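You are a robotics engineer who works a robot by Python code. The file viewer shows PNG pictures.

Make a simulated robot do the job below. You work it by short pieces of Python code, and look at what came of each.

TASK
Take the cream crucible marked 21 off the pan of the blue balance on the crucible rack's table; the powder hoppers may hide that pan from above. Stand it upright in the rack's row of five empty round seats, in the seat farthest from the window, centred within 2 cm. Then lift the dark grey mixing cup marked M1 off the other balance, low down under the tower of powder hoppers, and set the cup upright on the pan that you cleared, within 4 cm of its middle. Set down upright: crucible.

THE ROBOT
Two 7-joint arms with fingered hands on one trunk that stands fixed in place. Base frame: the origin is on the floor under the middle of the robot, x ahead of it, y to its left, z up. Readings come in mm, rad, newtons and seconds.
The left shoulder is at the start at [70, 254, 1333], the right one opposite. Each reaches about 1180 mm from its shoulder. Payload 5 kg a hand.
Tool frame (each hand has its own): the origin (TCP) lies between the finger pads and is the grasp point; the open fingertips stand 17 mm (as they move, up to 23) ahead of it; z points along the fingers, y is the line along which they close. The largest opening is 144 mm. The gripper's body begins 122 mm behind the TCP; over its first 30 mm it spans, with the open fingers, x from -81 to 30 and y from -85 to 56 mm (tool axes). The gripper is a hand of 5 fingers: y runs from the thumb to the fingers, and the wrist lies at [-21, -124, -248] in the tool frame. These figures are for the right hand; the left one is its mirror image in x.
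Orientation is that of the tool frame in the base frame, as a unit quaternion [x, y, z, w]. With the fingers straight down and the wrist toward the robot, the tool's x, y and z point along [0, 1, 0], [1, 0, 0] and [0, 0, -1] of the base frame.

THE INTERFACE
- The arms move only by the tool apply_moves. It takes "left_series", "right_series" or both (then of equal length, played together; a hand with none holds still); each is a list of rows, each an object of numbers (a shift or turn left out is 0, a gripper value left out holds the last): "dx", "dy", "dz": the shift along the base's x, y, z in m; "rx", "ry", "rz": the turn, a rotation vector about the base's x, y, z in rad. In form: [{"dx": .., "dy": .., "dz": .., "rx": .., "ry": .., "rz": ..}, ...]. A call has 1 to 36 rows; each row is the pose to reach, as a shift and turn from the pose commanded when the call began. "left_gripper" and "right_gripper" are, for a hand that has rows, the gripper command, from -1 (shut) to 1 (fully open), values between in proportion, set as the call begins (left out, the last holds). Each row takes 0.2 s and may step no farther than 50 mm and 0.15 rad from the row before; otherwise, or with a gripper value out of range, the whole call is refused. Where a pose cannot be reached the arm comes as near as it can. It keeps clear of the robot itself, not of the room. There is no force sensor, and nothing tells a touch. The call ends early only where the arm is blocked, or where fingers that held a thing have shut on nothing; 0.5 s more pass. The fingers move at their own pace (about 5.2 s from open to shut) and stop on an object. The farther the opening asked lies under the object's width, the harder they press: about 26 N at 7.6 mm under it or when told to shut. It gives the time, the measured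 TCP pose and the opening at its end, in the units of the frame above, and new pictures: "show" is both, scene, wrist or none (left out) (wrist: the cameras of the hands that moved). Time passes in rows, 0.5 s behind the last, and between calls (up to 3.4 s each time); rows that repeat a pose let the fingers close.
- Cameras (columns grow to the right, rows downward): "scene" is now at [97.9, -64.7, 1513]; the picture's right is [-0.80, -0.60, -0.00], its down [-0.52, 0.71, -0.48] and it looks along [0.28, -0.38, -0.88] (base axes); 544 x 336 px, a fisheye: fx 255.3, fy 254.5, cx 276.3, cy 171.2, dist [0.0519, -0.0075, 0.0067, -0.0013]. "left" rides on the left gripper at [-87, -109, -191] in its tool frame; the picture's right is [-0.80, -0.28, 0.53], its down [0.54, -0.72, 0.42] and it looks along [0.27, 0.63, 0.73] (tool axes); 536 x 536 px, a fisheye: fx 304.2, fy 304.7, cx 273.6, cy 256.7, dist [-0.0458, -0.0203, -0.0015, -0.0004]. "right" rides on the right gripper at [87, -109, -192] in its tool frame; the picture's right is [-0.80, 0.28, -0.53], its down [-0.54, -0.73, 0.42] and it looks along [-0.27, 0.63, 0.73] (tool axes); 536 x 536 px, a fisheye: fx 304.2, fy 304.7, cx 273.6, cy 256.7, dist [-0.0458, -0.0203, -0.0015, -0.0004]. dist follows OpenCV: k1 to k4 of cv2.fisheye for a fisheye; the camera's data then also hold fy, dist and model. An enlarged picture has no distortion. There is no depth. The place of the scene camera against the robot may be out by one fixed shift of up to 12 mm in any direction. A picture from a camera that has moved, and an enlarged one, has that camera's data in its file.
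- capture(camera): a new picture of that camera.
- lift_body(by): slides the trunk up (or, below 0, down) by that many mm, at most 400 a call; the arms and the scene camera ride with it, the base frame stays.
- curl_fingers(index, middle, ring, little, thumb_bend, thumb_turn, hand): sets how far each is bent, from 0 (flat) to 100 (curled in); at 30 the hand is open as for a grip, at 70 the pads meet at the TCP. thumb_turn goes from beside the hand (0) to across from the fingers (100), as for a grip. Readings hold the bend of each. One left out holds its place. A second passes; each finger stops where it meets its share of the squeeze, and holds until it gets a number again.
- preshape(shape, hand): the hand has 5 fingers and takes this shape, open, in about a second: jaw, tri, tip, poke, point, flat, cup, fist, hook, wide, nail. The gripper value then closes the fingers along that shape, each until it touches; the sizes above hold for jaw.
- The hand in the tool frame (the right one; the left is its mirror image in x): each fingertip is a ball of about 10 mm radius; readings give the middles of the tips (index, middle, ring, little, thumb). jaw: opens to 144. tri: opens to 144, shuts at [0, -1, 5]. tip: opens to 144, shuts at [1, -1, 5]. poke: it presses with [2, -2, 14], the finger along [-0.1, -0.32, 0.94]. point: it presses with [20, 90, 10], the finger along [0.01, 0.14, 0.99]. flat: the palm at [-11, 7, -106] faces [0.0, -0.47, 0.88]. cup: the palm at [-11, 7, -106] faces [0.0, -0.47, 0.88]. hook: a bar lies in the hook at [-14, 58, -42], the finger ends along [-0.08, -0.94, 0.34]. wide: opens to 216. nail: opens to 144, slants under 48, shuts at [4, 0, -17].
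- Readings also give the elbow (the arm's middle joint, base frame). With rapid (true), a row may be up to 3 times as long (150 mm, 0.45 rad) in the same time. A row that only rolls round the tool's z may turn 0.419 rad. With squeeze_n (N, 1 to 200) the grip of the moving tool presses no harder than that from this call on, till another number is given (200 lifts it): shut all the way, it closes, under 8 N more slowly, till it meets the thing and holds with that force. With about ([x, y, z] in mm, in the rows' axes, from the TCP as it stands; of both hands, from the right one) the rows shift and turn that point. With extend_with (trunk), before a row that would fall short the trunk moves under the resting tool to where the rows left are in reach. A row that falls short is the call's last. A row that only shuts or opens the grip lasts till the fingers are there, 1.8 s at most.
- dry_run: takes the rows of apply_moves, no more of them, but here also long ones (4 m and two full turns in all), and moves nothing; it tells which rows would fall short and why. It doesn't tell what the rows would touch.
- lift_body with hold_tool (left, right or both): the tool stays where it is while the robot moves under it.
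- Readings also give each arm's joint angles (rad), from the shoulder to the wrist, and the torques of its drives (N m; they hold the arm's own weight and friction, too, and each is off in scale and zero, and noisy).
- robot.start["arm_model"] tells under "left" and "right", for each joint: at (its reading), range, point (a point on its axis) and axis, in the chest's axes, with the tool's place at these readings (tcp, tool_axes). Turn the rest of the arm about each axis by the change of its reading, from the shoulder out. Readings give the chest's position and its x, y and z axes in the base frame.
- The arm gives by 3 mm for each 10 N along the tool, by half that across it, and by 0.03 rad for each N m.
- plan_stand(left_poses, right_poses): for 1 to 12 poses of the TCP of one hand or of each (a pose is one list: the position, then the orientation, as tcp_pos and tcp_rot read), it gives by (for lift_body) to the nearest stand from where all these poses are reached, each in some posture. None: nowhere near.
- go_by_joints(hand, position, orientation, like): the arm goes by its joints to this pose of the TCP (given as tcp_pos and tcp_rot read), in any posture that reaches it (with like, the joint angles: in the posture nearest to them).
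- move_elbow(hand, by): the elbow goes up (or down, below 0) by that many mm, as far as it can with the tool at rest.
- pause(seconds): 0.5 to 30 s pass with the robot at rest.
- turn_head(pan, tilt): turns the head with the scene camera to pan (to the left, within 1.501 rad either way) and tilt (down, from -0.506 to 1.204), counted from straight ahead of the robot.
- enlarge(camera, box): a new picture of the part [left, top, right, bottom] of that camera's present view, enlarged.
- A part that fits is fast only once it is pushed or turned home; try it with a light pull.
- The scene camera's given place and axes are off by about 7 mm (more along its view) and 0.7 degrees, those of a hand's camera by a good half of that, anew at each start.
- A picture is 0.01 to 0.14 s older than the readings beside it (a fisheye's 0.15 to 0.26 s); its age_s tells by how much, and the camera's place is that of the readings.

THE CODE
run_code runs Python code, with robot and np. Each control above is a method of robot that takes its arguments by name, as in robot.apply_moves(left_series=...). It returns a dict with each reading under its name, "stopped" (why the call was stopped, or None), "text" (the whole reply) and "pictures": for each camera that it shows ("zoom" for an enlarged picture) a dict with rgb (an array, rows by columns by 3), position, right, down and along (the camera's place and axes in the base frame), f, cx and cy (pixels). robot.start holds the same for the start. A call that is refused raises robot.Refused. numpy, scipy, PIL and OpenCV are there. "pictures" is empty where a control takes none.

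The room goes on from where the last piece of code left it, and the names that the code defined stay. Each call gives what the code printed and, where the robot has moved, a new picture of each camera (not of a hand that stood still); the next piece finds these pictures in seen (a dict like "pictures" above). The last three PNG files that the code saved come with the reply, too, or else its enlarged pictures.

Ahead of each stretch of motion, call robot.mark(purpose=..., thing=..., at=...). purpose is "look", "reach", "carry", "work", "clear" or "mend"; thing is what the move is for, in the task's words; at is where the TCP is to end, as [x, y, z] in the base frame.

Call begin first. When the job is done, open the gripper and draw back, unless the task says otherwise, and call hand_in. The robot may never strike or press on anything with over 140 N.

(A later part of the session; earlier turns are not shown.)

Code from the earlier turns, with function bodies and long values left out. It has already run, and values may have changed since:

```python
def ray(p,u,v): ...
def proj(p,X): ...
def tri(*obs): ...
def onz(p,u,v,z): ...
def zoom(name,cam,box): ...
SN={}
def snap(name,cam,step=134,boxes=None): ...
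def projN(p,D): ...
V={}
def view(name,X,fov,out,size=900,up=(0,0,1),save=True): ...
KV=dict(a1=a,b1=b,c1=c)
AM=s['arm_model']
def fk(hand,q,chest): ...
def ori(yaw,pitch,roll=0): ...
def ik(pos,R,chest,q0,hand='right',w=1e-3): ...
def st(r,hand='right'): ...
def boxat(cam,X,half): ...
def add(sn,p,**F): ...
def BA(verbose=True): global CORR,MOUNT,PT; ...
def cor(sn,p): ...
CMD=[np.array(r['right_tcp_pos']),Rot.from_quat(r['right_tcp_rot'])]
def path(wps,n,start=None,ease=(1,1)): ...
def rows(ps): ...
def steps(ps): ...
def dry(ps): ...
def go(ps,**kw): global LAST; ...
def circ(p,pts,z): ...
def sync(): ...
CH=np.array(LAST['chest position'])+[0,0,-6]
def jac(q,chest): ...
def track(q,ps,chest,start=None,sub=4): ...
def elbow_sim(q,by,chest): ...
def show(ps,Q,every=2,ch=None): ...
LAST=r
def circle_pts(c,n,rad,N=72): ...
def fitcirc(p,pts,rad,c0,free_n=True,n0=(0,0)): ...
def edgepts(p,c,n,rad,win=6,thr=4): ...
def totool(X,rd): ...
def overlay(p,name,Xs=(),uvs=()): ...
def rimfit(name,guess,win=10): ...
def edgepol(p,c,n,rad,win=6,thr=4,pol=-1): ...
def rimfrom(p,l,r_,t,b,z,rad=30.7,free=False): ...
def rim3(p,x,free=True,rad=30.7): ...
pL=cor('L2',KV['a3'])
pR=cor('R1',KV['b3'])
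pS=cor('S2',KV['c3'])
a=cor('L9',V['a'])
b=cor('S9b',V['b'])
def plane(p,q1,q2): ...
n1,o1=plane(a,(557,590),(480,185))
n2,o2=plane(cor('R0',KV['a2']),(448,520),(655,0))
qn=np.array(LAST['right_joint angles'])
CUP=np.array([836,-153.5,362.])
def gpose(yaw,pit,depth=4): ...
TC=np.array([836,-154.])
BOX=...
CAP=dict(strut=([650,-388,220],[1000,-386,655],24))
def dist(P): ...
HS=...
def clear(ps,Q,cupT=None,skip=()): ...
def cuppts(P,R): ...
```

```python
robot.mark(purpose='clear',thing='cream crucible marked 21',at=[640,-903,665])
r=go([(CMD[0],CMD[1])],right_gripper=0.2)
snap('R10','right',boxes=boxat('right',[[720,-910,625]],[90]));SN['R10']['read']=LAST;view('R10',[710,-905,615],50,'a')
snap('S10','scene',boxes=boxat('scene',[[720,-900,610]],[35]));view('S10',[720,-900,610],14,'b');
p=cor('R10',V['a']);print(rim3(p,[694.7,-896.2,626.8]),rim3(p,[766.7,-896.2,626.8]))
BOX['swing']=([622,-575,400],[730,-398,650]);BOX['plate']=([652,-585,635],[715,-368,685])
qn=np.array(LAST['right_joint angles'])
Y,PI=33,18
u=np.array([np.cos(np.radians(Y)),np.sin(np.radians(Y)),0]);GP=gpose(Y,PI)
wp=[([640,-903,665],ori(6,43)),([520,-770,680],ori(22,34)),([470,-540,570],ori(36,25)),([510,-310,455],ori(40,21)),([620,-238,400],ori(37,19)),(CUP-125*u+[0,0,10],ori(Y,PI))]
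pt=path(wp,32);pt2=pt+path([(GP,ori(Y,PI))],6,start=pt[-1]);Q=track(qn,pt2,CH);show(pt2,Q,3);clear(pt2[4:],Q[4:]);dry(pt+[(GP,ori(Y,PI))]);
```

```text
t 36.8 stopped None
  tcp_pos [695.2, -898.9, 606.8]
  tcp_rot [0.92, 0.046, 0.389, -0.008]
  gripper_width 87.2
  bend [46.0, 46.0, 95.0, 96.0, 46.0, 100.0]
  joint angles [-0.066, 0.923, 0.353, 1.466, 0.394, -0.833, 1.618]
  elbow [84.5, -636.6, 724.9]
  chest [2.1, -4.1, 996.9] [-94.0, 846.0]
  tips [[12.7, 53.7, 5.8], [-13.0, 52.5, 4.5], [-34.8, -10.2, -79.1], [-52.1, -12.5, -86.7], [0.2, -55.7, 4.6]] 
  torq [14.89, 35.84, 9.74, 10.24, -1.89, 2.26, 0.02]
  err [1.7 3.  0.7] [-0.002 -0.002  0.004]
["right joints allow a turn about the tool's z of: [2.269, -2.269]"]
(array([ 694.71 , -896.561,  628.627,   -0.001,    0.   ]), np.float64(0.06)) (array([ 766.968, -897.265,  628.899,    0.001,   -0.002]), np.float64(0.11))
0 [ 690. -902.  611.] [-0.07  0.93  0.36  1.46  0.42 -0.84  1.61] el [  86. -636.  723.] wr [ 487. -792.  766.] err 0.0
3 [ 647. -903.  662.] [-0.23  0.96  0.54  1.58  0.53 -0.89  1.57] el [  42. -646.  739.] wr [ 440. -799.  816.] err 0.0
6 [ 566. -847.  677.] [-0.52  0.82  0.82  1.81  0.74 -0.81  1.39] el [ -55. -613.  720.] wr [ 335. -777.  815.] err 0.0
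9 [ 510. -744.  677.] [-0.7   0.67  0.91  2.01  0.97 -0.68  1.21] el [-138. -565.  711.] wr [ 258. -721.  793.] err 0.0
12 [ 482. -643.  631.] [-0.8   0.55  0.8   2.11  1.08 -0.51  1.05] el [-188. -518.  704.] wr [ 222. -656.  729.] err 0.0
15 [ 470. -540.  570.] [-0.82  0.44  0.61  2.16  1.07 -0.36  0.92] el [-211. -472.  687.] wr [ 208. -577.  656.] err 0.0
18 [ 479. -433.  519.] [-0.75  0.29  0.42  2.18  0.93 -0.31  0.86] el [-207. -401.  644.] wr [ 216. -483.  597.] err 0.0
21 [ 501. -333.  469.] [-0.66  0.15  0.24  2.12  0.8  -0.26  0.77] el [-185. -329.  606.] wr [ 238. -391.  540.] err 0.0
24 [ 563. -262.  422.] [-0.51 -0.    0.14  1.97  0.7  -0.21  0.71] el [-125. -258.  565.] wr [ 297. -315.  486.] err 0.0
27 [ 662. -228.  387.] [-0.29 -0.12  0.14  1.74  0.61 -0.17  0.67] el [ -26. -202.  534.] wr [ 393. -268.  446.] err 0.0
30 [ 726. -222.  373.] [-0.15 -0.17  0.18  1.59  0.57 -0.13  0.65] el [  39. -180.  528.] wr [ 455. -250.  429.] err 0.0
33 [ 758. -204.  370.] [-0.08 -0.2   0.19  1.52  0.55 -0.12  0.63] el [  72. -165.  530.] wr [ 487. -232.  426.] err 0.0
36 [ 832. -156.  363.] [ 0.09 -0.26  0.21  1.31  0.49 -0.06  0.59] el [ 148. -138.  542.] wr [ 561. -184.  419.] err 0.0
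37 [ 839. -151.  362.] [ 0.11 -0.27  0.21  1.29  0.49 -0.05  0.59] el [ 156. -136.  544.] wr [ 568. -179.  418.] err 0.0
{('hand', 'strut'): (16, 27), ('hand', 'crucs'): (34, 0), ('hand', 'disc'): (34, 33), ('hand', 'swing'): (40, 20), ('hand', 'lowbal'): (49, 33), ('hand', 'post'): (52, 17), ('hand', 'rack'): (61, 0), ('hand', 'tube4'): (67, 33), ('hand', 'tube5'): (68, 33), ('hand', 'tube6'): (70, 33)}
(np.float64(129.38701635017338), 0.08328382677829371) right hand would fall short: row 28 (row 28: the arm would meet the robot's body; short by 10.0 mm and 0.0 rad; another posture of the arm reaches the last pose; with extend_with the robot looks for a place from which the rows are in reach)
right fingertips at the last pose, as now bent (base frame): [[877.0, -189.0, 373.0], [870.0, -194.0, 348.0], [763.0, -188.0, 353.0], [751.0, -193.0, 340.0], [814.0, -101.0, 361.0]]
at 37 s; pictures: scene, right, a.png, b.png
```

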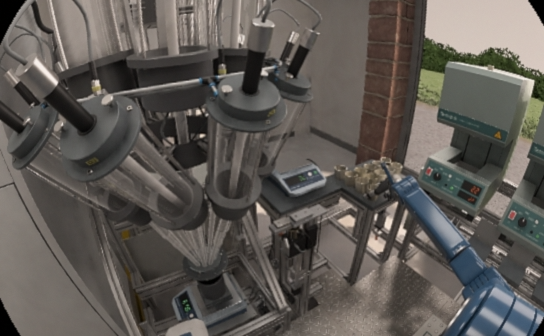

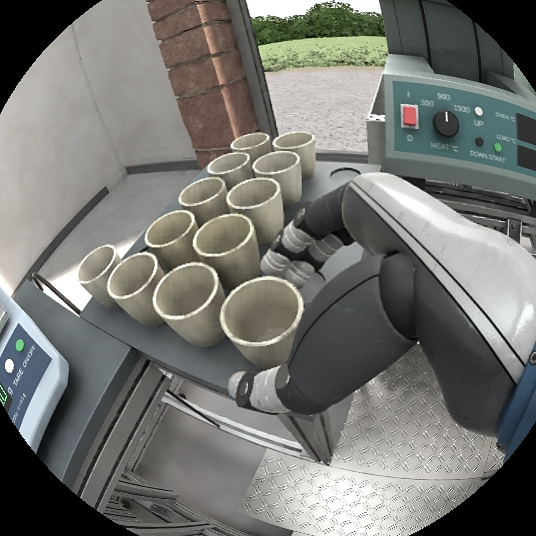

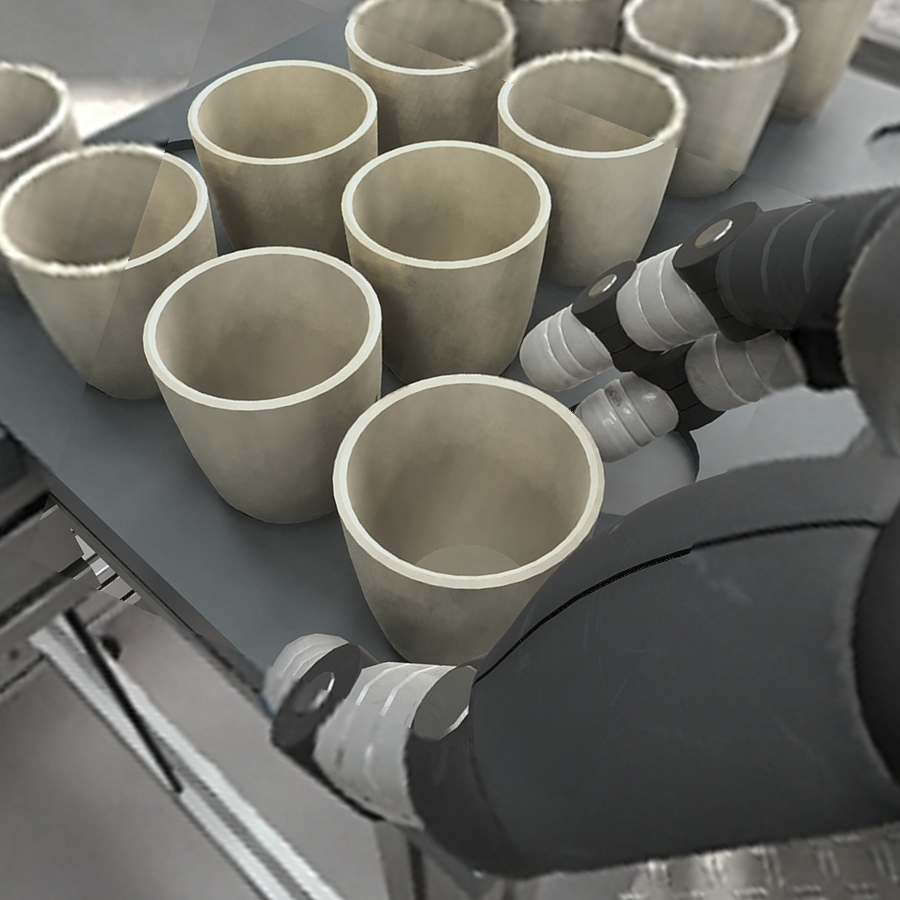

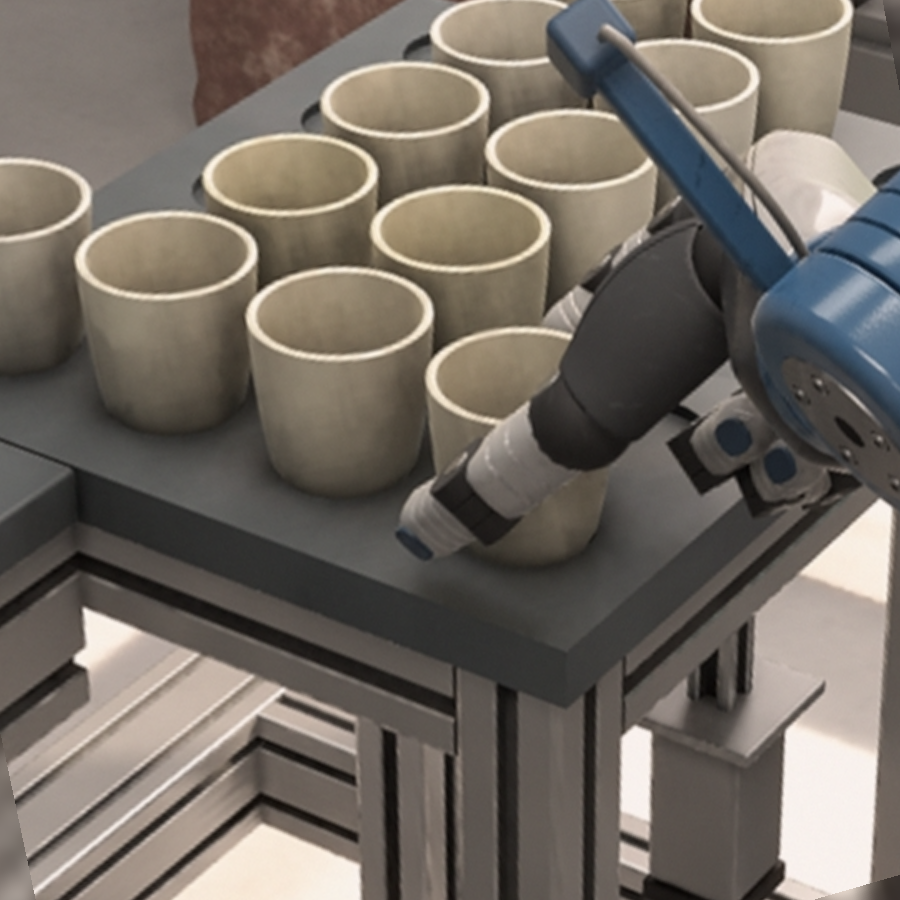

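```python
_m=AM['right'];_P=np.array(_m['point']);_A=np.array(_m['axis']);_A/=np.linalg.norm(_A,axis=1)[:,None];_K=[np.array([[0,-a[2],a[1]],[a[2],0,-a[0]],[-a[1],a[0],0]]) for a in _A]
def jac(q,chest):
    R=np.eye(3);t=np.zeros(3);pts=[];ax=[]
    for i in range(7):
        pts.append(R@_P[i]+t);ax.append(R@_A[i]);th=q[i]-_m['at'][i]
        Ri=np.eye(3)+np.sin(th)*_K[i]+(1-np.cos(th))*_K[i]@_K[i];t=R@(_P[i]-Ri@_P[i])+t;R=R@Ri
    p=R@np.array(_m['tcp'])+t;ax=np.array(ax)
    return p+chest,R@np.array(_m['tool_axes']).T,np.vstack([np.cross(ax,p-np.array(pts)).T/1000,ax.T])
def outb(Y,PI,ys,pits=(34,25,21,19),pre=105):
    u=np.array([np.cos(np.radians(Y)),np.sin(np.radians(Y)),0])
    return [([640,-903,665],ori(6,43)),([530,-770,680],ori(ys[0],pits[0])),([480,-540,570],ori(ys[1],pits[1])),([515,-310,455],ori(ys[2],pits[2])),([625,-228,400],ori(ys[3],pits[3])),(CUP-pre*u+[0,0,8],ori(Y,PI))]
def back(Y,PI,ys,Yp):
    GP=gpose(Y,PI)
    return [(GP+[-4,0,22],ori(Y,PI)),([670,-190,392],ori(ys[0],PI)),([505,-310,470],ori(ys[1],PI)),([480,-500,680],ori(ys[2],PI)),([600,-620,845],ori(ys[3],PI)),([850,-680,835],ori(ys[4],PI)),([1073,-678,800],ori(Yp,PI))]
for Y,ys in ((40,(25,42,45,42)),(45,(25,42,47,46)),(40,(15,30,45,45)),(40,(35,55,50,43)),(50,(25,45,50,50))):
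    PI=18;GP=gpose(Y,PI)
    pt=path(outb(Y,PI,ys),32);pt2=pt+path([(GP,ori(Y,PI))],6,start=pt[-1]);Q=track(qn,pt2,CH);print('==',Y,ys);show(pt2[15:],Q[15:],12);clear(pt2[4:],Q[4:])
    S_=[GP,ori(Y,PI)]
    for yb in ((Y,Y,30,22,22),(Y,Y-5,20,15,20)):
        pc=path(back(Y,PI,yb,24),36,start=S_);Qc=track(Q[-1],pc,CH,start=S_);print('  back',yb,Qc.min(0).round(2),Qc.max(0).round(2),fk('right',Qc[-1],CH)[2][3].round());clear(pc[3:],Qc[3:],cuppts(*S_))
```

```text
0.08  0.05  1.66  0.96 -0.21  0.48] el [   6. -293.  528.] wr [ 430. -314.  441.] err 0.0
22 [ 839. -151.  362.] [ 0.12 -0.02 -0.01  1.27  0.91 -0.12  0.43] el [ 161. -243.  531.] wr [ 579. -234.  418.] err 0.0
{('hand', 'strut'): (0, 27), ('hand', 'swing'): (23, 24), ('hand', 'disc'): (34, 33), ('hand', 'crucs'): (35, 0), ('hand', 'post'): (41, 16), ('hand', 'lowbal'): (49, 33), ('hand', 'rack'): (61, 0), ('hand', 'tube5'): (66, 33), ('hand', 'tube6'): (68, 33), ('hand', 'tube4'): (70, 33)}
  back (45, 45, 30, 22, 22) [-0.7  -0.1   0.01  0.85  0.47 -1.09  0.43] [ 0.91  0.64  0.87  2.43  1.14 -0.14  1.43] [ 409. -495.  776.]
{('hand', 'disc'): (23, 0), ('cup', 'lowbal'): (26, 0), ('cup', 'bal'): (27, 32), ('cup', 'swing'): (39, 16), ('cup', 'plate'): (40, 18), ('hand', 'swing'): (46, 8), ('cup', 'disc'): (52, 2), ('cup', 'post'): (56, 9), ('hand', 'post'): (58, 8), ('hand', 'tube5'): (60, 0), ('hand', 'tube6'): (60, 0), ('hand', 'strut'): (60, 2), ('cup', 'tube6'): (63, 0), ('cup', 'tube3'): (63, 1), ('cup', 'tube4'): (63, 1), ('cup', 'rail'): (63, 2), ('cup', 'tube5'): (65, 1), ('hand', 'tube7'): (67, 0), ('cup', 'tube7'): (67, 0), ('hand', 'tube4'): (73, 0)}
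  back (45, 40, 20, 15, 20) [-0.66 -0.14  0.01  0.85  0.41 -1.25  0.43] [ 0.93  0.47  0.87  2.5   1.02 -0.14  1.32] [ 424. -467.  770.]
{('hand', 'disc'): (23, 0), ('cup', 'lowbal'): (26, 0), ('cup', 'bal'): (27, 32), ('cup', 'swing'): (35, 16), ('cup', 'plate'): (37, 17), ('hand', 'swing'): (49, 8), ('cup', 'disc'): (52, 2), ('hand', 'tube5'): (60, 0), ('hand', 'tube6'): (60, 0), ('hand', 'strut'): (60, 2), ('hand', 'post'): (60, 8), ('cup', 'post'): (61, 9), ('cup', 'tube6'): (63, 0), ('cup', 'tube3'): (63, 1), ('cup', 'tube4'): (63, 1), ('cup', 'rail'): (63, 2), ('cup', 'tube5'): (65, 1), ('hand', 'tube7'): (67, 0), ('cup', 'tube7'): (67, 0), ('hand', 'tube4'): (73, 0)}
== 40 (15, 30, 45, 45)
0 [ 480. -527.  564.] [-0.77  0.37  0.56  2.2   0.71 -0.37  1.22] el [-206. -441.  663.] wr [ 215. -541.  648.] err 0.0
12 [ 684. -223.  384.] [-0.23  0.12 -0.02  1.68  0.51 -0.14  0.97] el [  -2. -310.  531.] wr [ 422. -300.  442.] err 0.0
22 [ 839. -151.  362.] [ 0.1  -0.09  0.03  1.29  0.38 -0.08  0.89] el [ 155. -212.  531.] wr [ 573. -212.  418.] err 0.0
{('hand', 'strut'): (12, 25), ('hand', 'swing'): (34, 24), ('hand', 'disc'): (34, 33), ('hand', 'crucs'): (35, 0), ('hand', 'post'): (43, 16), ('hand', 'lowbal'): (49, 33), ('hand', 'rack'): (62, 0), ('hand', 'tube5'): (67, 33), ('hand', 'tube4'): (68, 33), ('hand', 'tube6'): (69, 33)}
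  back (40, 40, 30, 22, 22) [-0.76 -0.12 -0.19  0.85  0.36 -0.95  0.88] [ 0.92  0.83  0.85  2.43  0.75 -0.09  1.66] [ 396. -524.  790.]
{('hand', 'disc'): (24, 0), ('cup', 'lowbal'): (26, 0), ('cup', 'bal'): (27, 32), ('cup', 'plate'): (40, 18), ('cup', 'swing'): (42, 16), ('hand', 'swing'): (49, 8), ('cup', 'disc'): (52, 2), ('cup', 'post'): (56, 9), ('hand', 'post'): (60, 8), ('hand', 'tube5'): (61, 0), ('hand', 'tube6'): (62, 0), ('hand', 'strut'): (62, 2), ('cup', 'tube6'): (63, 0), ('cup', 'tube3'): (63, 1), ('cup', 'tube4'): (63, 1), ('cup', 'rail'): (63, 2), ('cup', 'tube5'): (65, 1), ('cup', 'tube7'): (67, 0), ('hand', 'tube7'): (71, 0), ('hand', 'tube4'): (73, 0)}
  back (40, 35, 20, 15, 20) [-0.69 -0.12  0.02  0.85  0.36 -1.15  0.88] [ 0.91  0.62  0.81  2.5   0.56 -0.09  1.53] [ 409. -497.  776.]
{('hand', 'disc'): (24, 0), ('cup', 'lowbal'): (26, 0), ('cup', 'bal'): (27, 32), ('cup', 'swing'): (37, 16), ('cup', 'plate'): (39, 17), ('cup', 'disc'): (52, 2), ('hand', 'swing'): (54, 8), ('hand', 'tube5'): (61, 0), ('cup', 'post'): (61, 9), ('hand', 'tube6'): (62, 0), ('hand', 'strut'): (62, 2), ('cup', 'tube6'): (63, 0), ('cup', 'tube3'): (63, 1), ('cup', 'tube4'): (63, 1), ('cup', 'rail'): (63, 2), ('hand', 'post'): (63, 8), ('cup', 'tube5'): (65, 1), ('cup', 'tube7'): (67, 0), ('hand', 'tube7'): (71, 0), ('hand', 'tube4'): (73, 0)}
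== 40 (35, 55, 50, 43)
0 [ 480. -529.  564.] [-0.66  0.47  0.68  1.98  1.69 -0.71  0.25] el [-157. -484.  653.] wr [ 244. -649.  649.] err 0.0
12 [ 683. -223.  384.] [-0.22 -0.12  0.19  1.69  0.99 -0.28  0.27] el [   3. -204.  529.] wr [ 419. -289.  442.] err 0.0
22 [ 839. -151.  362.] [ 0.11 -0.17  0.15  1.29  0.95 -0.13  0.22] el [ 157. -178.  536.] wr [ 573. -212.  418.] err 0.0
{('hand', 'strut'): (12, 25), ('hand', 'crucs'): (34, 0), ('hand', 'disc'): (34, 33), ('hand', 'swing'): (35, 16), ('hand', 'post'): (39, 16), ('hand', 'lowbal'): (49, 33), ('hand', 'rack'): (61, 0), ('hand', 'tube5'): (67, 33), ('hand', 'tube4'): (68, 33), ('hand', 'tube6'): (69, 33)}
  back (40, 40, 30, 22, 22) [-0.62 -0.26  0.13  0.85  0.45 -1.15  0.22] [ 0.92  0.56  0.9   2.43  1.16 -0.16  1.33] [ 417. -480.  772.]
{('hand', 'disc'): (24, 0), ('cup', 'lowbal'): (26, 0), ('cup', 'bal'): (27, 32), ('cup', 'plate'): (40, 18), ('cup', 'swing'): (42, 16), ('hand', 'swing'): (49, 8), ('cup', 'disc'): (52, 2), ('cup', 'post'): (56, 9), ('hand', 'post'): (60, 8), ('hand', 'tube5'): (61, 0), ('hand', 'tube6'): (62, 0), ('hand', 'strut'): (62, 2), ('cup', 'tube6'): (63, 0), ('cup', 'tube3'): (63, 1), ('cup', 'tube4'): (63, 1), ('cup', 'rail'): (63, 2), ('cup', 'tube5'): (65, 1), ('cup', 'tube7'): (67, 0), ('hand', 'tube7'): (71, 0), ('hand', 'tube4'): (73, 0)}
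  back (40, 35, 20, 15, 20) [-0.61 -0.26  0.18  0.85  0.39 -1.29  0.22] [ 0.94  0.42  0.91  2.5   1.08 -0.16  1.24] [ 431. -454.  769.]
{('hand', 'disc'): (24, 0), ('cup', 'lowbal'): (26, 0), ('cup', 'bal'): (27, 32), ('cup', 'swing'): (37, 16), ('cup', 'plate'): (39, 17), ('cup', 'disc'): (52, 2), ('hand', 'swing'): (54, 8), ('hand', 'tube5'): (61, 0), ('cup', 'post'): (61, 9), ('hand', 'tube6'): (62, 0), ('hand', 'strut'): (62, 2), ('cup', 'tube6'): (63, 0), ('cup', 'tube3'): (63, 1), ('cup', 'tube4'): (63, 1), ('cup', 'rail'): (63, 2), ('hand', 'post'): (63, 8), ('cup', 'tube5'): (65, 1), ('cup', 'tube7'): (67, 0), ('hand', 'tube7'): (71, 0), ('hand', 'tube4'): (73, 0)}
== 50 (25, 45, 50, 50)
0 [ 480. -521.  561.] [-0.79  0.51  0.59  2.08  1.5  -0.41  0.5 ] el [-191. -497.  688.] wr [ 227. -602.  645.] err 0.0
12 [ 695. -229.  382.] [-0.19  0.17  0.    1.62  1.16 -0.23  0.35] el [  20. -331.  531.] wr [ 444. -335.  440.] err 0.0
22 [ 839. -150.  362.] [ 0.14  0.08 -0.11  1.25  1.18 -0.13  0.27] el [ 171. -287.  534.] wr [ 587. -256.  418.] err 0.0
{('hand', 'strut'): (-14, 27), ('hand', 'swing'): (10, 27), ('hand', 'disc'): (34, 33), ('hand', 'crucs'): (35, 0), ('hand', 'post'): (40, 16), ('hand', 'lowbal'): (49, 33), ('hand', 'rack'): (62, 0), ('arm', 'swing'): (66, 29), ('hand', 'tube5'): (66, 33), ('hand', 'tube6'): (68, 33), ('hand', 'tube4'): (71, 33)}
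  back (50, 50, 30, 22, 22) [-0.71 -0.01 -0.07  0.85  0.47 -1.09  0.28] [ 0.91  0.64  0.87  2.43  1.39 -0.17  1.42] [ 410. -494.  776.]
{('hand', 'disc'): (22, 0), ('cup', 'lowbal'): (26, 0), ('cup', 'bal'): (27, 32), ('cup', 'swing'): (36, 16), ('cup', 'plate'): (38, 17), ('hand', 'swing'): (44, 8), ('cup', 'disc'): (52, 2), ('cup', 'post'): (56, 9), ('hand', 'tube5'): (58, 0), ('hand', 'strut'): (58, 1), ('hand', 'post'): (58, 8), ('hand', 'tube6'): (59, 0), ('cup', 'tube6'): (63, 0), ('cup', 'tube3'): (63, 1), ('cup', 'tube4'): (63, 1), ('cup', 'rail'): (63, 2), ('hand', 'tube7'): (64, 0), ('cup', 'tube5'): (65, 1), ('cup', 'tube7'): (67, 0), ('hand', 'tube4'): (73, 0)}
  back (50, 45, 20, 15, 20) [-0.66 -0.14 -0.07  0.85  0.41 -1.25  0.28] [ 0.93  0.46  0.88  2.5   1.22 -0.17  1.31] [ 425. -466.  770.]
{('hand', 'disc'): (22, 0), ('cup', 'lowbal'): (26, 0), ('cup', 'bal'): (27, 32), ('cup', 'swing'): (33, 16), ('cup', 'plate'): (36, 17), ('hand', 'swing'): (46, 8), ('cup', 'disc'): (52, 2), ('hand', 'tube5'): (58, 0), ('hand', 'strut'): (58, 1), ('hand', 'tube6'): (59, 0), ('hand', 'post'): (59, 8), ('cup', 'post'): (62, 9), ('cup', 'tube6'): (63, 0), ('cup', 'tube3'): (63, 1), ('cup', 'tube4'): (63, 1), ('cup', 'rail'): (63, 2), ('hand', 'tube7'): (64, 0), ('cup', 'tube5'): (65, 1), ('cup', 'tube7'): (67, 0), ('hand', 'tube4'): (73, 0)}
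at 37 s; pictures: none, as the robot has not moved
```

```python
def clear(ps,Q,cupT=None,lim=50):
    res={}
    for i,((P,R),q) in enumerate(zip(ps,Q)):
        pts=fk('right',q,CH)[2]
        parts=dict(hand=(R.apply(HS[:,:3])+P,HS[:,3]),arm=(np.array([pts[3]+(pts[5]-pts[3])*t for t in np.linspace(0,1,9)]+[pts[1]+(pts[3]-pts[1])*t for t in (.5,.75)]),np.array([65]+[52]*8+[70,70])))
        if cupT is not None: parts['cup']=(R.apply(cupT)+P,np.zeros(len(cupT)))
        for pn,(X,rad) in parts.items():
            for k,d in dist(X).items():
                m=(d-rad).min()
                if m<res.get((pn,k),(1e9,))[0]: res[(pn,k)]=(round(m),i)
    print({k:v for k,v in sorted(res.items(),key=lambda kv:kv[1]) if v[0]<lim})
def outb(Y,PI,ys,pits=(34,25,21,19),pre=105):
    u=np.array([np.cos(np.radians(Y)),np.sin(np.radians(Y)),0])
    return [([640,-903,665],ori(6,43)),([535,-770,680],ori(ys[0],pits[0])),([490,-540,570],ori(ys[1],pits[1])),([515,-300,455],ori(ys[2],pits[2])),([620,-208,400],ori(ys[3],pits[3])),(CUP-pre*u+[0,6,8],ori(Y,PI))]
for Y,ys in ((35,(10,22,40,38)),(36,(12,26,42,40)),(38,(12,26,44,42))):
    PI=18;GP=gpose(Y,PI)
    pt=path(outb(Y,PI,ys),32);pt2=pt+path([(GP,ori(Y,PI))],4,start=pt[-1]);Q=track(qn,pt2,CH);print('==',Y,ys);show(pt2,Q,5);clear(pt2[4:],Q[4:]);dry(pt2)
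```

```text
== 35 (10, 22, 40, 38)
0 [ 690. -902.  611.] [-0.07  0.94  0.36  1.46  0.42 -0.84  1.61] el [  85. -636.  723.] wr [ 487. -793.  767.] err 0.0
5 [ 595. -874.  674.] [-0.39  0.86  0.72  1.75  0.57 -0.89  1.54] el [ -14. -623.  717.] wr [ 378. -777.  818.] err 0.0
10 [ 512. -696.  660.] [-0.59  0.5   0.79  2.19  0.5  -0.79  1.54] el [-131. -498.  646.] wr [ 265. -626.  767.] err 0.0
15 [ 490. -521.  561.] [-0.69  0.24  0.53  2.25  0.4  -0.46  1.42] el [-191. -383.  625.] wr [ 226. -500.  645.] err 0.0
20 [ 506. -341.  476.] [-0.68  0.25  0.18  2.14  0.36 -0.22  1.29] el [-185. -375.  617.] wr [ 243. -393.  548.] err 0.0
25 [ 612. -209.  403.] [-0.4  -0.02  0.03  1.86  0.19 -0.16  1.17] el [ -79. -244.  547.] wr [ 346. -260.  464.] err 0.0
30 [ 745. -208.  371.] [-0.11 -0.09  0.08  1.55  0.14 -0.11  1.15] el [  53. -214.  524.] wr [ 475. -246.  427.] err 0.0
35 [ 839. -151.  362.] [ 0.1  -0.2   0.14  1.29  0.07 -0.05  1.1 ] el [ 153. -165.  537.] wr [ 569. -189.  418.] err 0.0
{('hand', 'strut'): (26, 27), ('hand', 'disc'): (34, 31), ('hand', 'crucs'): (36, 0), ('hand', 'swing'): (43, 16), ('hand', 'post'): (47, 16), ('hand', 'lowbal'): (49, 31)}
(np.float64(45.7205342937781), 0.061085297245534305) every row is in reach
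right fingertips at the last pose, as now bent (base frame): [[879.0, -187.0, 373.0], [871.0, -192.0, 348.0], [764.0, -190.0, 353.0], [752.0, -196.0, 340.0], [812.0, -102.0, 361.0]]
== 36 (12, 26, 42, 40)
0 [ 690. -902.  611.] [-0.07  0.94  0.36  1.46  0.42 -0.84  1.61] el [  85. -636.  723.] wr [ 487. -792.  767.] err 0.0
5 [ 595. -874.  674.] [-0.4   0.87  0.72  1.74  0.58 -0.89  1.52] el [ -15. -624.  718.] wr [ 377. -778.  819.] err 0.0
10 [ 512. -695.  659.] [-0.62  0.52  0.81  2.16  0.58 -0.75  1.49] el [-137. -508.  657.] wr [ 262. -639.  767.] err 0.0
15 [ 490. -520.  561.] [-0.72  0.31  0.53  2.22  0.53 -0.42  1.34] el [-196. -413.  640.] wr [ 225. -518.  645.] err 0.0
20 [ 507. -341.  476.] [-0.68  0.29  0.18  2.13  0.47 -0.21  1.2 ] el [-182. -393.  622.] wr [ 245. -403.  548.] err 0.0
25 [ 613. -209.  402.] [-0.4   0.02  0.02  1.86  0.3  -0.16  1.08] el [ -77. -261.  546.] wr [ 348. -269.  463.] err 0.0
30 [ 746. -209.  371.] [-0.11 -0.07  0.08  1.54  0.25 -0.11  1.06] el [  55. -223.  523.] wr [ 477. -252.  427.] err 0.0
35 [ 839. -151.  362.] [ 0.1  -0.18  0.12  1.29  0.18 -0.06  1.01] el [ 153. -173.  536.] wr [ 570. -193.  418.] err 0.0
{('hand', 'strut'): (24, 26), ('hand', 'disc'): (34, 31), ('hand', 'crucs'): (35, 0), ('hand', 'swing'): (41, 16), ('hand', 'post'): (46, 16), ('hand', 'lowbal'): (49, 31)}
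(np.float64(45.743712564874436), 0.054481462561856084) every row is in reach
right fingertips at the last pose, as now bent (base frame): [[879.0, -186.0, 373.0], [872.0, -192.0, 348.0], [765.0, -192.0, 353.0], [753.0, -198.0, 340.0], [811.0, -103.0, 361.0]]
== 38 (12, 26, 44, 42)
0 [ 690. -902.  611.] [-0.07  0.94  0.36  1.46  0.42 -0.84  1.61] el [  85. -636.  723.] wr [ 487. -792.  767.] err 0.0
5 [ 595. -874.  674.] [-0.4   0.86  0.72  1.75  0.58 -0.89  1.52] el [ -15. -624.  718.] wr [ 377. -778.  819.] err 0.0
10 [ 512. -695.  659.] [-0.62  0.52  0.81  2.16  0.58 -0.75  1.49] el [-137. -507.  657.] wr [ 262. -638.  766.] err 0.0
15 [ 490. -519.  560.] [-0.72  0.31  0.53  2.22  0.53 -0.41  1.34] el [-196. -414.  641.] wr [ 225. -518.  644.] err 0.0
20 [ 507. -339.  475.] [-0.68  0.34  0.17  2.12  0.5  -0.19  1.21] el [-178. -415.  628.] wr [ 247. -410.  547.] err 0.0
25 [ 615. -208.  402.] [-0.39  0.07 -0.    1.85  0.33 -0.16  1.09] el [ -73. -284.  546.] wr [ 352. -278.  463.] err 0.0
30 [ 748. -212.  371.] [-0.1  -0.01  0.04  1.53  0.29 -0.12  1.07] el [  58. -248.  522.] wr [ 480. -264.  427.] err 0.0
35 [ 839. -151.  362.] [ 0.1  -0.13  0.07  1.29  0.22 -0.07  1.02] el [ 153. -194.  533.] wr [ 571. -202.  418.] err 0.0
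{('hand', 'strut'): (21, 26), ('hand', 'disc'): (34, 31), ('hand', 'crucs'): (36, 0), ('hand', 'swing'): (39, 16), ('hand', 'post'): (45, 16), ('hand', 'lowbal'): (49, 31)}
(np.float64(45.791909223721525), 0.061032599630687044) every row is in reach
right fingertips at the last pose, as now bent (base frame): [[880.0, -185.0, 373.0], [873.0, -191.0, 348.0], [766.0, -194.0, 353.0], [755.0, -201.0, 340.0], [809.0, -103.0, 361.0]]
at 37 s; pictures: scene
```

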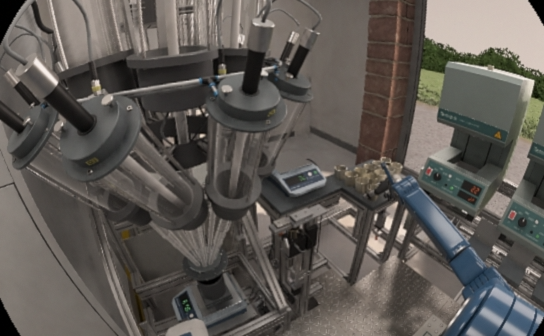

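```python
Y,PI=36,18;GP=gpose(Y,PI)
wp=outb(Y,PI,(12,26,42,40),pre=112);wp[0]=([640,-906,665],ori(5.5,43.5))
pt=path(wp,34);d=dry(pt)
robot.mark(purpose='reach',thing='dark grey mixing cup marked M1',at=GP.round().tolist())
if 'every row is in reach' in d['text']:
    r=go(pt)
    snap('R11','right',boxes=boxat('right',[[836,-153,360],[836,-153,360]],[150,100]));SN['R11']['read']=LAST;view('R11',[836,-153,350],85,'a')
    snap('L11','left',boxes=boxat('left',[[760,-200,380]],[110]));view('L11',[740,-220,380],60,'b')
    snap('S11','scene',boxes=boxat('scene',[[720,-900,610],[760,-230,380]],[35,60]));view('S11',[720,-900,610],14,'c');
```

```text
(np.float64(43.97792223886978), 0.05224010768158524) every row is in reach
right fingertips at the last pose, as now bent (base frame): [[785.0, -249.0, 381.0], [778.0, -254.0, 356.0], [671.0, -254.0, 361.0], [659.0, -260.0, 348.0], [717.0, -165.0, 369.0]]
t 44.6 stopped None
  tcp_pos [746.2, -209.9, 369.9]
  tcp_rot [0.769, 0.252, 0.559, -0.18]
  gripper_width 87.3
  bend [46.0, 46.0, 95.0, 96.0, 46.0, 99.0]
  joint angles [-0.11, -0.037, 0.038, 1.532, -0.068, -0.096, 1.41]
  elbow [53.2, -235.5, 529.7]
  chest [2.2, -1.0, 996.9] [-94.0, 846.0]
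  tips [[12.7, 53.7, 5.8], [-13.0, 52.5, 4.5], [-34.8, -10.2, -79.1], [-52.1, -12.5, -86.7], [0.2, -55.7, 4.6]] 
  torq [15.38, -2.31, -5.16, 15.27, -0.2, 3.03, -0.28]
  err [ 0.8  3.4 -0.1] [-0.005 -0.002  0.002]
["right joints allow a turn about the tool's z of: [0.524, -5.061]"]
at 45 s; pictures: scene, right, a.png, b.png, c.png
```

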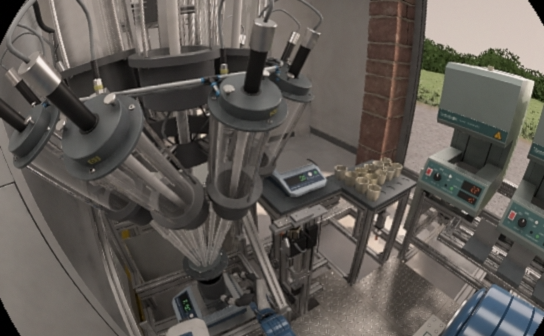

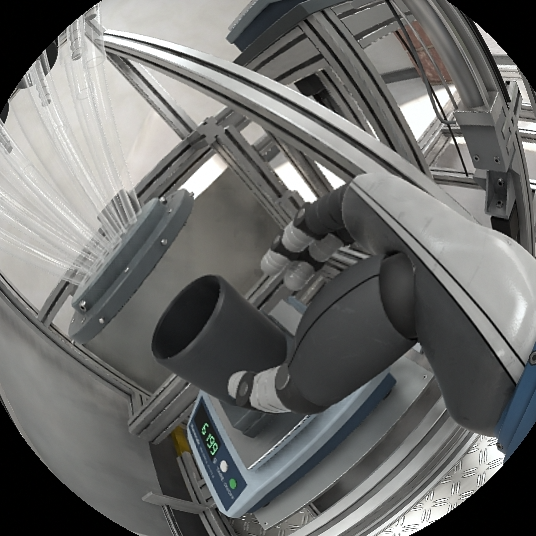

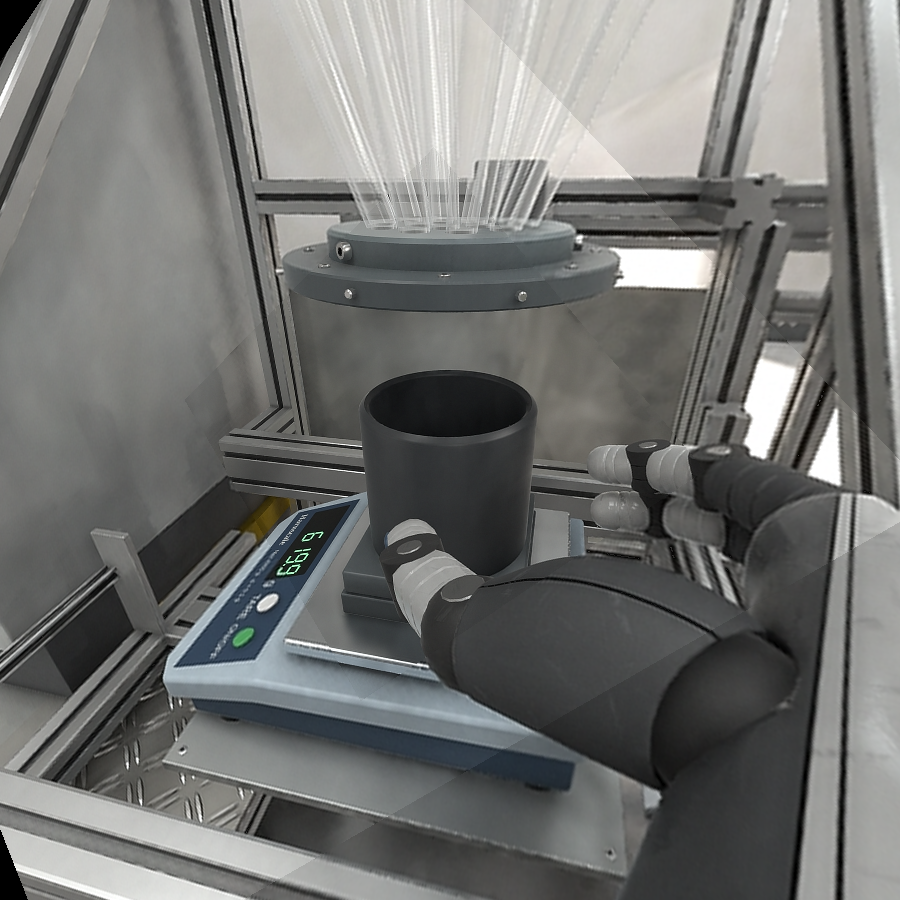

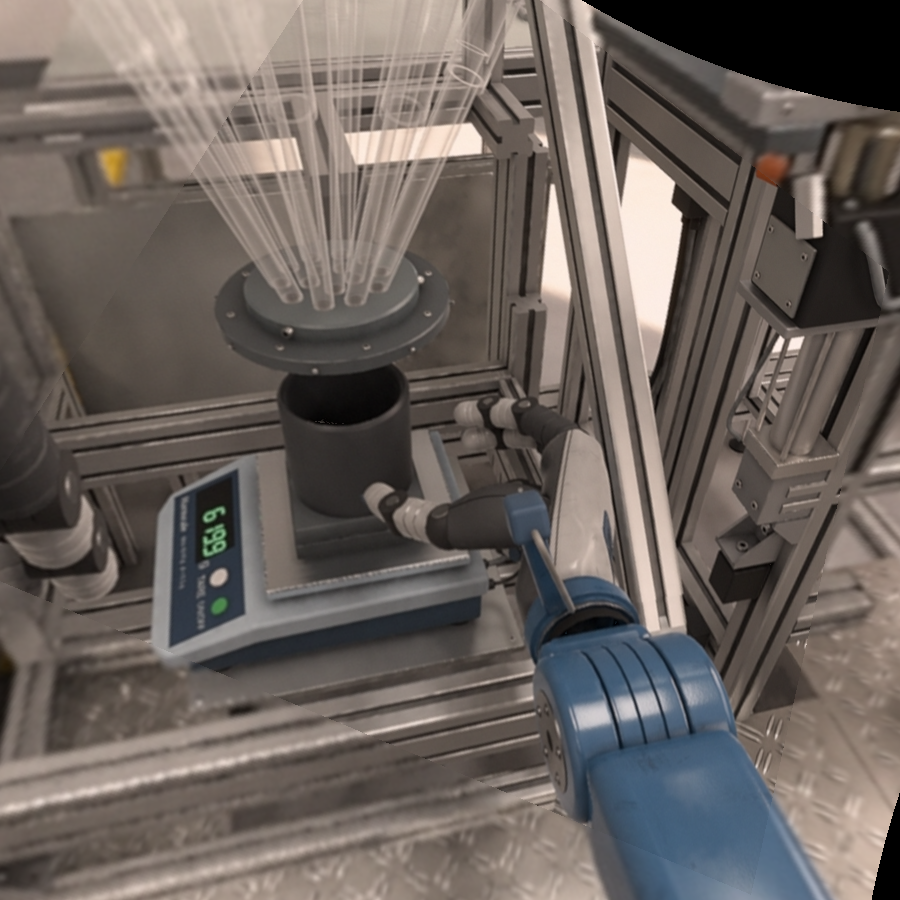

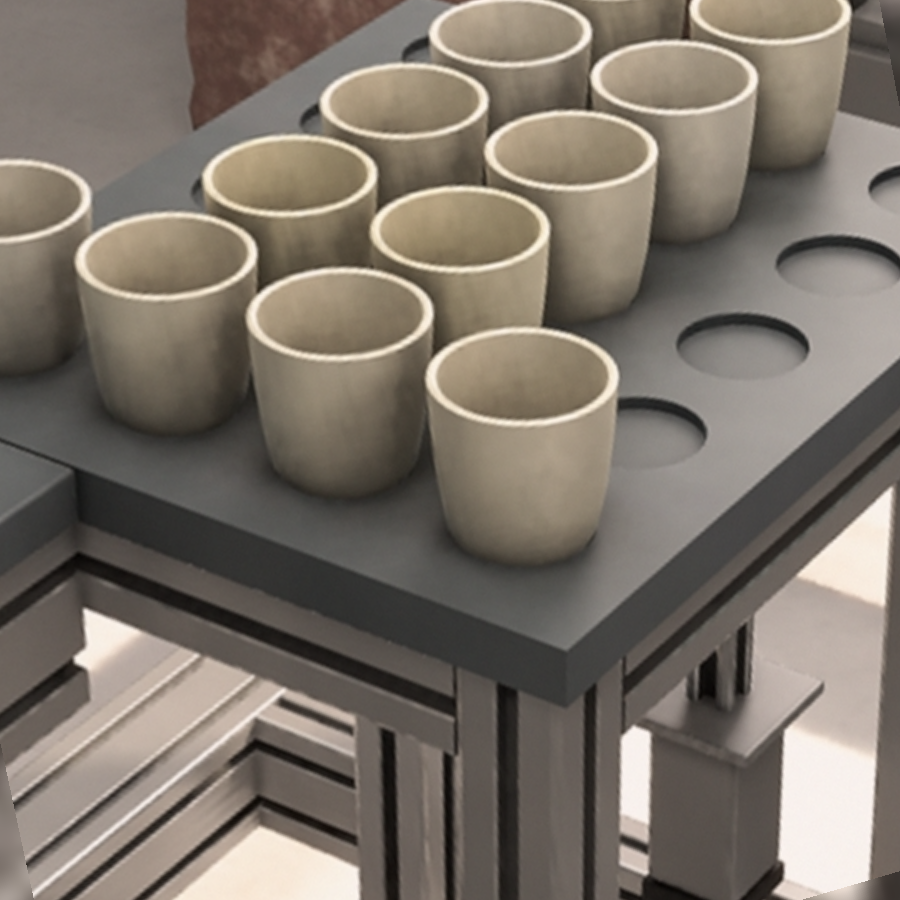

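```python
KV.update(a11=V['a'],b11=V['b'])
add('R11',V['a'],lp1=(285,641),lw=(267,602),ft1=(343,571),ds1=(324,264),ds2=(445,274),ds3=(572,265))
BA(False);print({k:PT[k].round(1) for k in('lp1','lp2','ft1','ft2','ds2','panFL','panFR','panBL')},MOUNT['R'])
p=cor('R11',V['a'])
for zz in (382,385,388): print(zz,circ(p,[(360,406),(538,406),(449,369),(449,446),(390,435),(508,435)],zz))
r=robot.preshape(shape='jaw',hand='right');st(r);LAST=r;print(r['right_fingertips'])
```

```text
{'lp1': array([743.7, -64.3, 249.6]), 'lp2': array([ 742.7, -243. ,  249.7]), 'ft1': array([775.7, -95. , 286. ]), 'ft2': array([ 773.4, -212.3,  286.7]), 'ds2': array([ 760.3, -168.5,  476.2]), 'panFL': array([ 981.8, -590.4,  659.3]), 'panFR': array([ 980.5, -769.6,  659.9]), 'panBL': array([1163.1, -589.9,  657.4])} [ 0.001 -0.005  0.006  2.236 -0.499 -0.371]
382 (array([ 845.3, -151.4]), np.float64(59.5), array([-1.6, -1.8,  1.5,  2.3, -0.5, -0.1]))
385 (array([ 838.6, -152.9]), np.float64(58.1), array([-1.5, -1.7,  1.4,  2.2, -0.4, -0.1]))
388 (array([ 831.9, -154.4]), np.float64(56.7), array([-1.5, -1.7,  1.4,  2.2, -0.4, -0.1]))
t 45.5 stopped None
  tcp_pos [746.4, -210.2, 370.0]
  tcp_rot [0.769, 0.252, 0.559, -0.18]
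  gripper_width 134.9
  bend [31.0, 30.0, 33.0, 39.0, 34.0, 98.0]
  joint angles [-0.11, -0.035, 0.038, 1.532, -0.068, -0.094, 1.41]
  elbow [53.2, -235.5, 529.7]
  chest [2.2, -1.0, 996.9] [-94.0, 846.0]
[[7.4, 80.0, 3.6], [-15.4, 80.8, 4.6], [-39.8, 77.6, 1.1], [-61.8, 68.6, -20.3], [-0.2, -82.0, 3.2]]
at 46 s; pictures: scene, right
```

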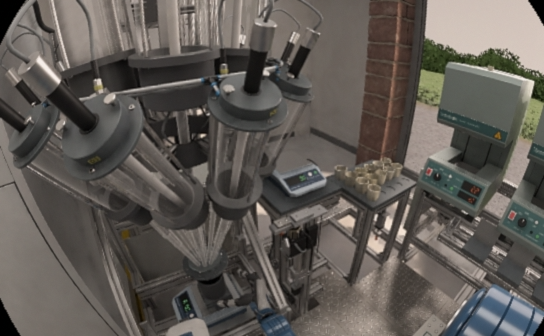

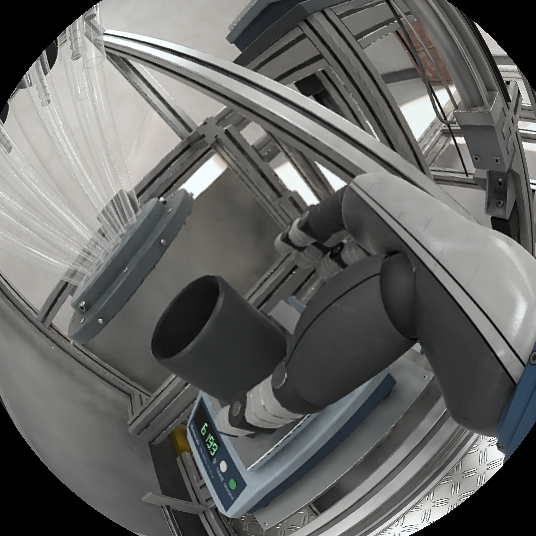

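```python
sync();qn=np.array(LAST['right_joint angles'])
CUP=np.array([834.5,-154.3,352.]);Y,PI,RO=36,16,-10
GP=gpose(Y,PI,8);GR=ori(Y,PI,RO)
T=GR.apply(np.array([[9,81,5],[-16,82,6],[-39,83,-1],[-61,80,-25],[0,-83,3]]))+GP
u=np.array([np.cos(np.radians(Y)),np.sin(np.radians(Y)),0]);l=np.array([-u[1],u[0],0])
print(np.c_[(T-CUP)@u,(T-CUP)@l,T[:,2]].round(1))
pg=path([(GP-55*u+[0,0,4],GR),(GP,GR)],8);Q=track(qn,pg,CH);show(pg,Q,4);clear(pg,Q);d=dry(pg)
if 'every row is in reach' in d['text']:
    r=go(pg,right_gripper=1,squeeze_n=200)
    snap('R12','right',boxes=boxat('right',[[836,-153,360],[836,-153,360]],[170,110]));SN['R12']['read']=LAST;view('R12',[836,-153,350],85,'a')
    snap('L12','left',boxes=boxat('left',[[810,-170,350]],[80]));view('L12',[810,-170,350],35,'b')
```

```text
[[ 19.1 -78.2 372.7]
 [ 13.3 -83.5 348.9]
 [  0.4 -88.5 329.2]
 [-28.8 -89.4 314.5]
 [  6.9  81.7 337.3]]
0 [ 751. -208.  368.] [-0.1  -0.04  0.04  1.52 -0.07 -0.08  1.41] el [  60. -237.  522.] wr [ 481. -251.  421.] err 0.0
4 [ 811. -172.  354.] [ 0.05 -0.08  0.05  1.26 -0.14  0.14  1.33] el [ 130. -218.  527.] wr [ 538. -224.  382.] err 0.0
7 [ 841. -150.  352.] [ 0.12 -0.12  0.07  1.17 -0.16  0.16  1.29] el [ 164. -199.  534.] wr [ 569. -201.  379.] err 0.0
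{('hand', 'strut'): (25, 0), ('hand', 'disc'): (46, 7)}
(np.float64(19.331950260564554), 0.06464649292414257) every row is in reach
right fingertips at the last pose, as now bent (base frame): [[896.0, -208.0, 372.0], [893.0, -216.0, 349.0], [887.0, -227.0, 329.0], [863.0, -246.0, 315.0], [792.0, -85.0, 337.0]]
t 50.4 stopped None
  tcp_pos [840.5, -150.3, 352.0]
  tcp_rot [0.736, 0.313, 0.585, -0.132]
  gripper_width 134.8
  bend [30.0, 30.0, 30.0, 31.0, 34.0, 97.0]
  joint angles [0.124, -0.08, 0.002, 1.162, 0.185, 0.171, 1.0]
  elbow [161.8, -217.3, 536.5]
  chest [3.4, -0.7, 996.4] [-94.0, 846.0]
  tips [[7.9, 80.8, 4.6], [-15.3, 82.4, 4.9], [-39.2, 83.3, 0.2], [-61.3, 79.8, -25.4], [0.5, -82.5, 3.2]] 
  torq [22.74, -6.95, -6.6, 14.87, -0.62, 3.01, -0.44]
  err [-0.5 -0.7  0. ] [-0.007  0.001 -0.003]
["right joints allow a turn about the tool's z of: [0.175, -1.571]"]
at 56 s; pictures: scene, right, a.png, b.png
```

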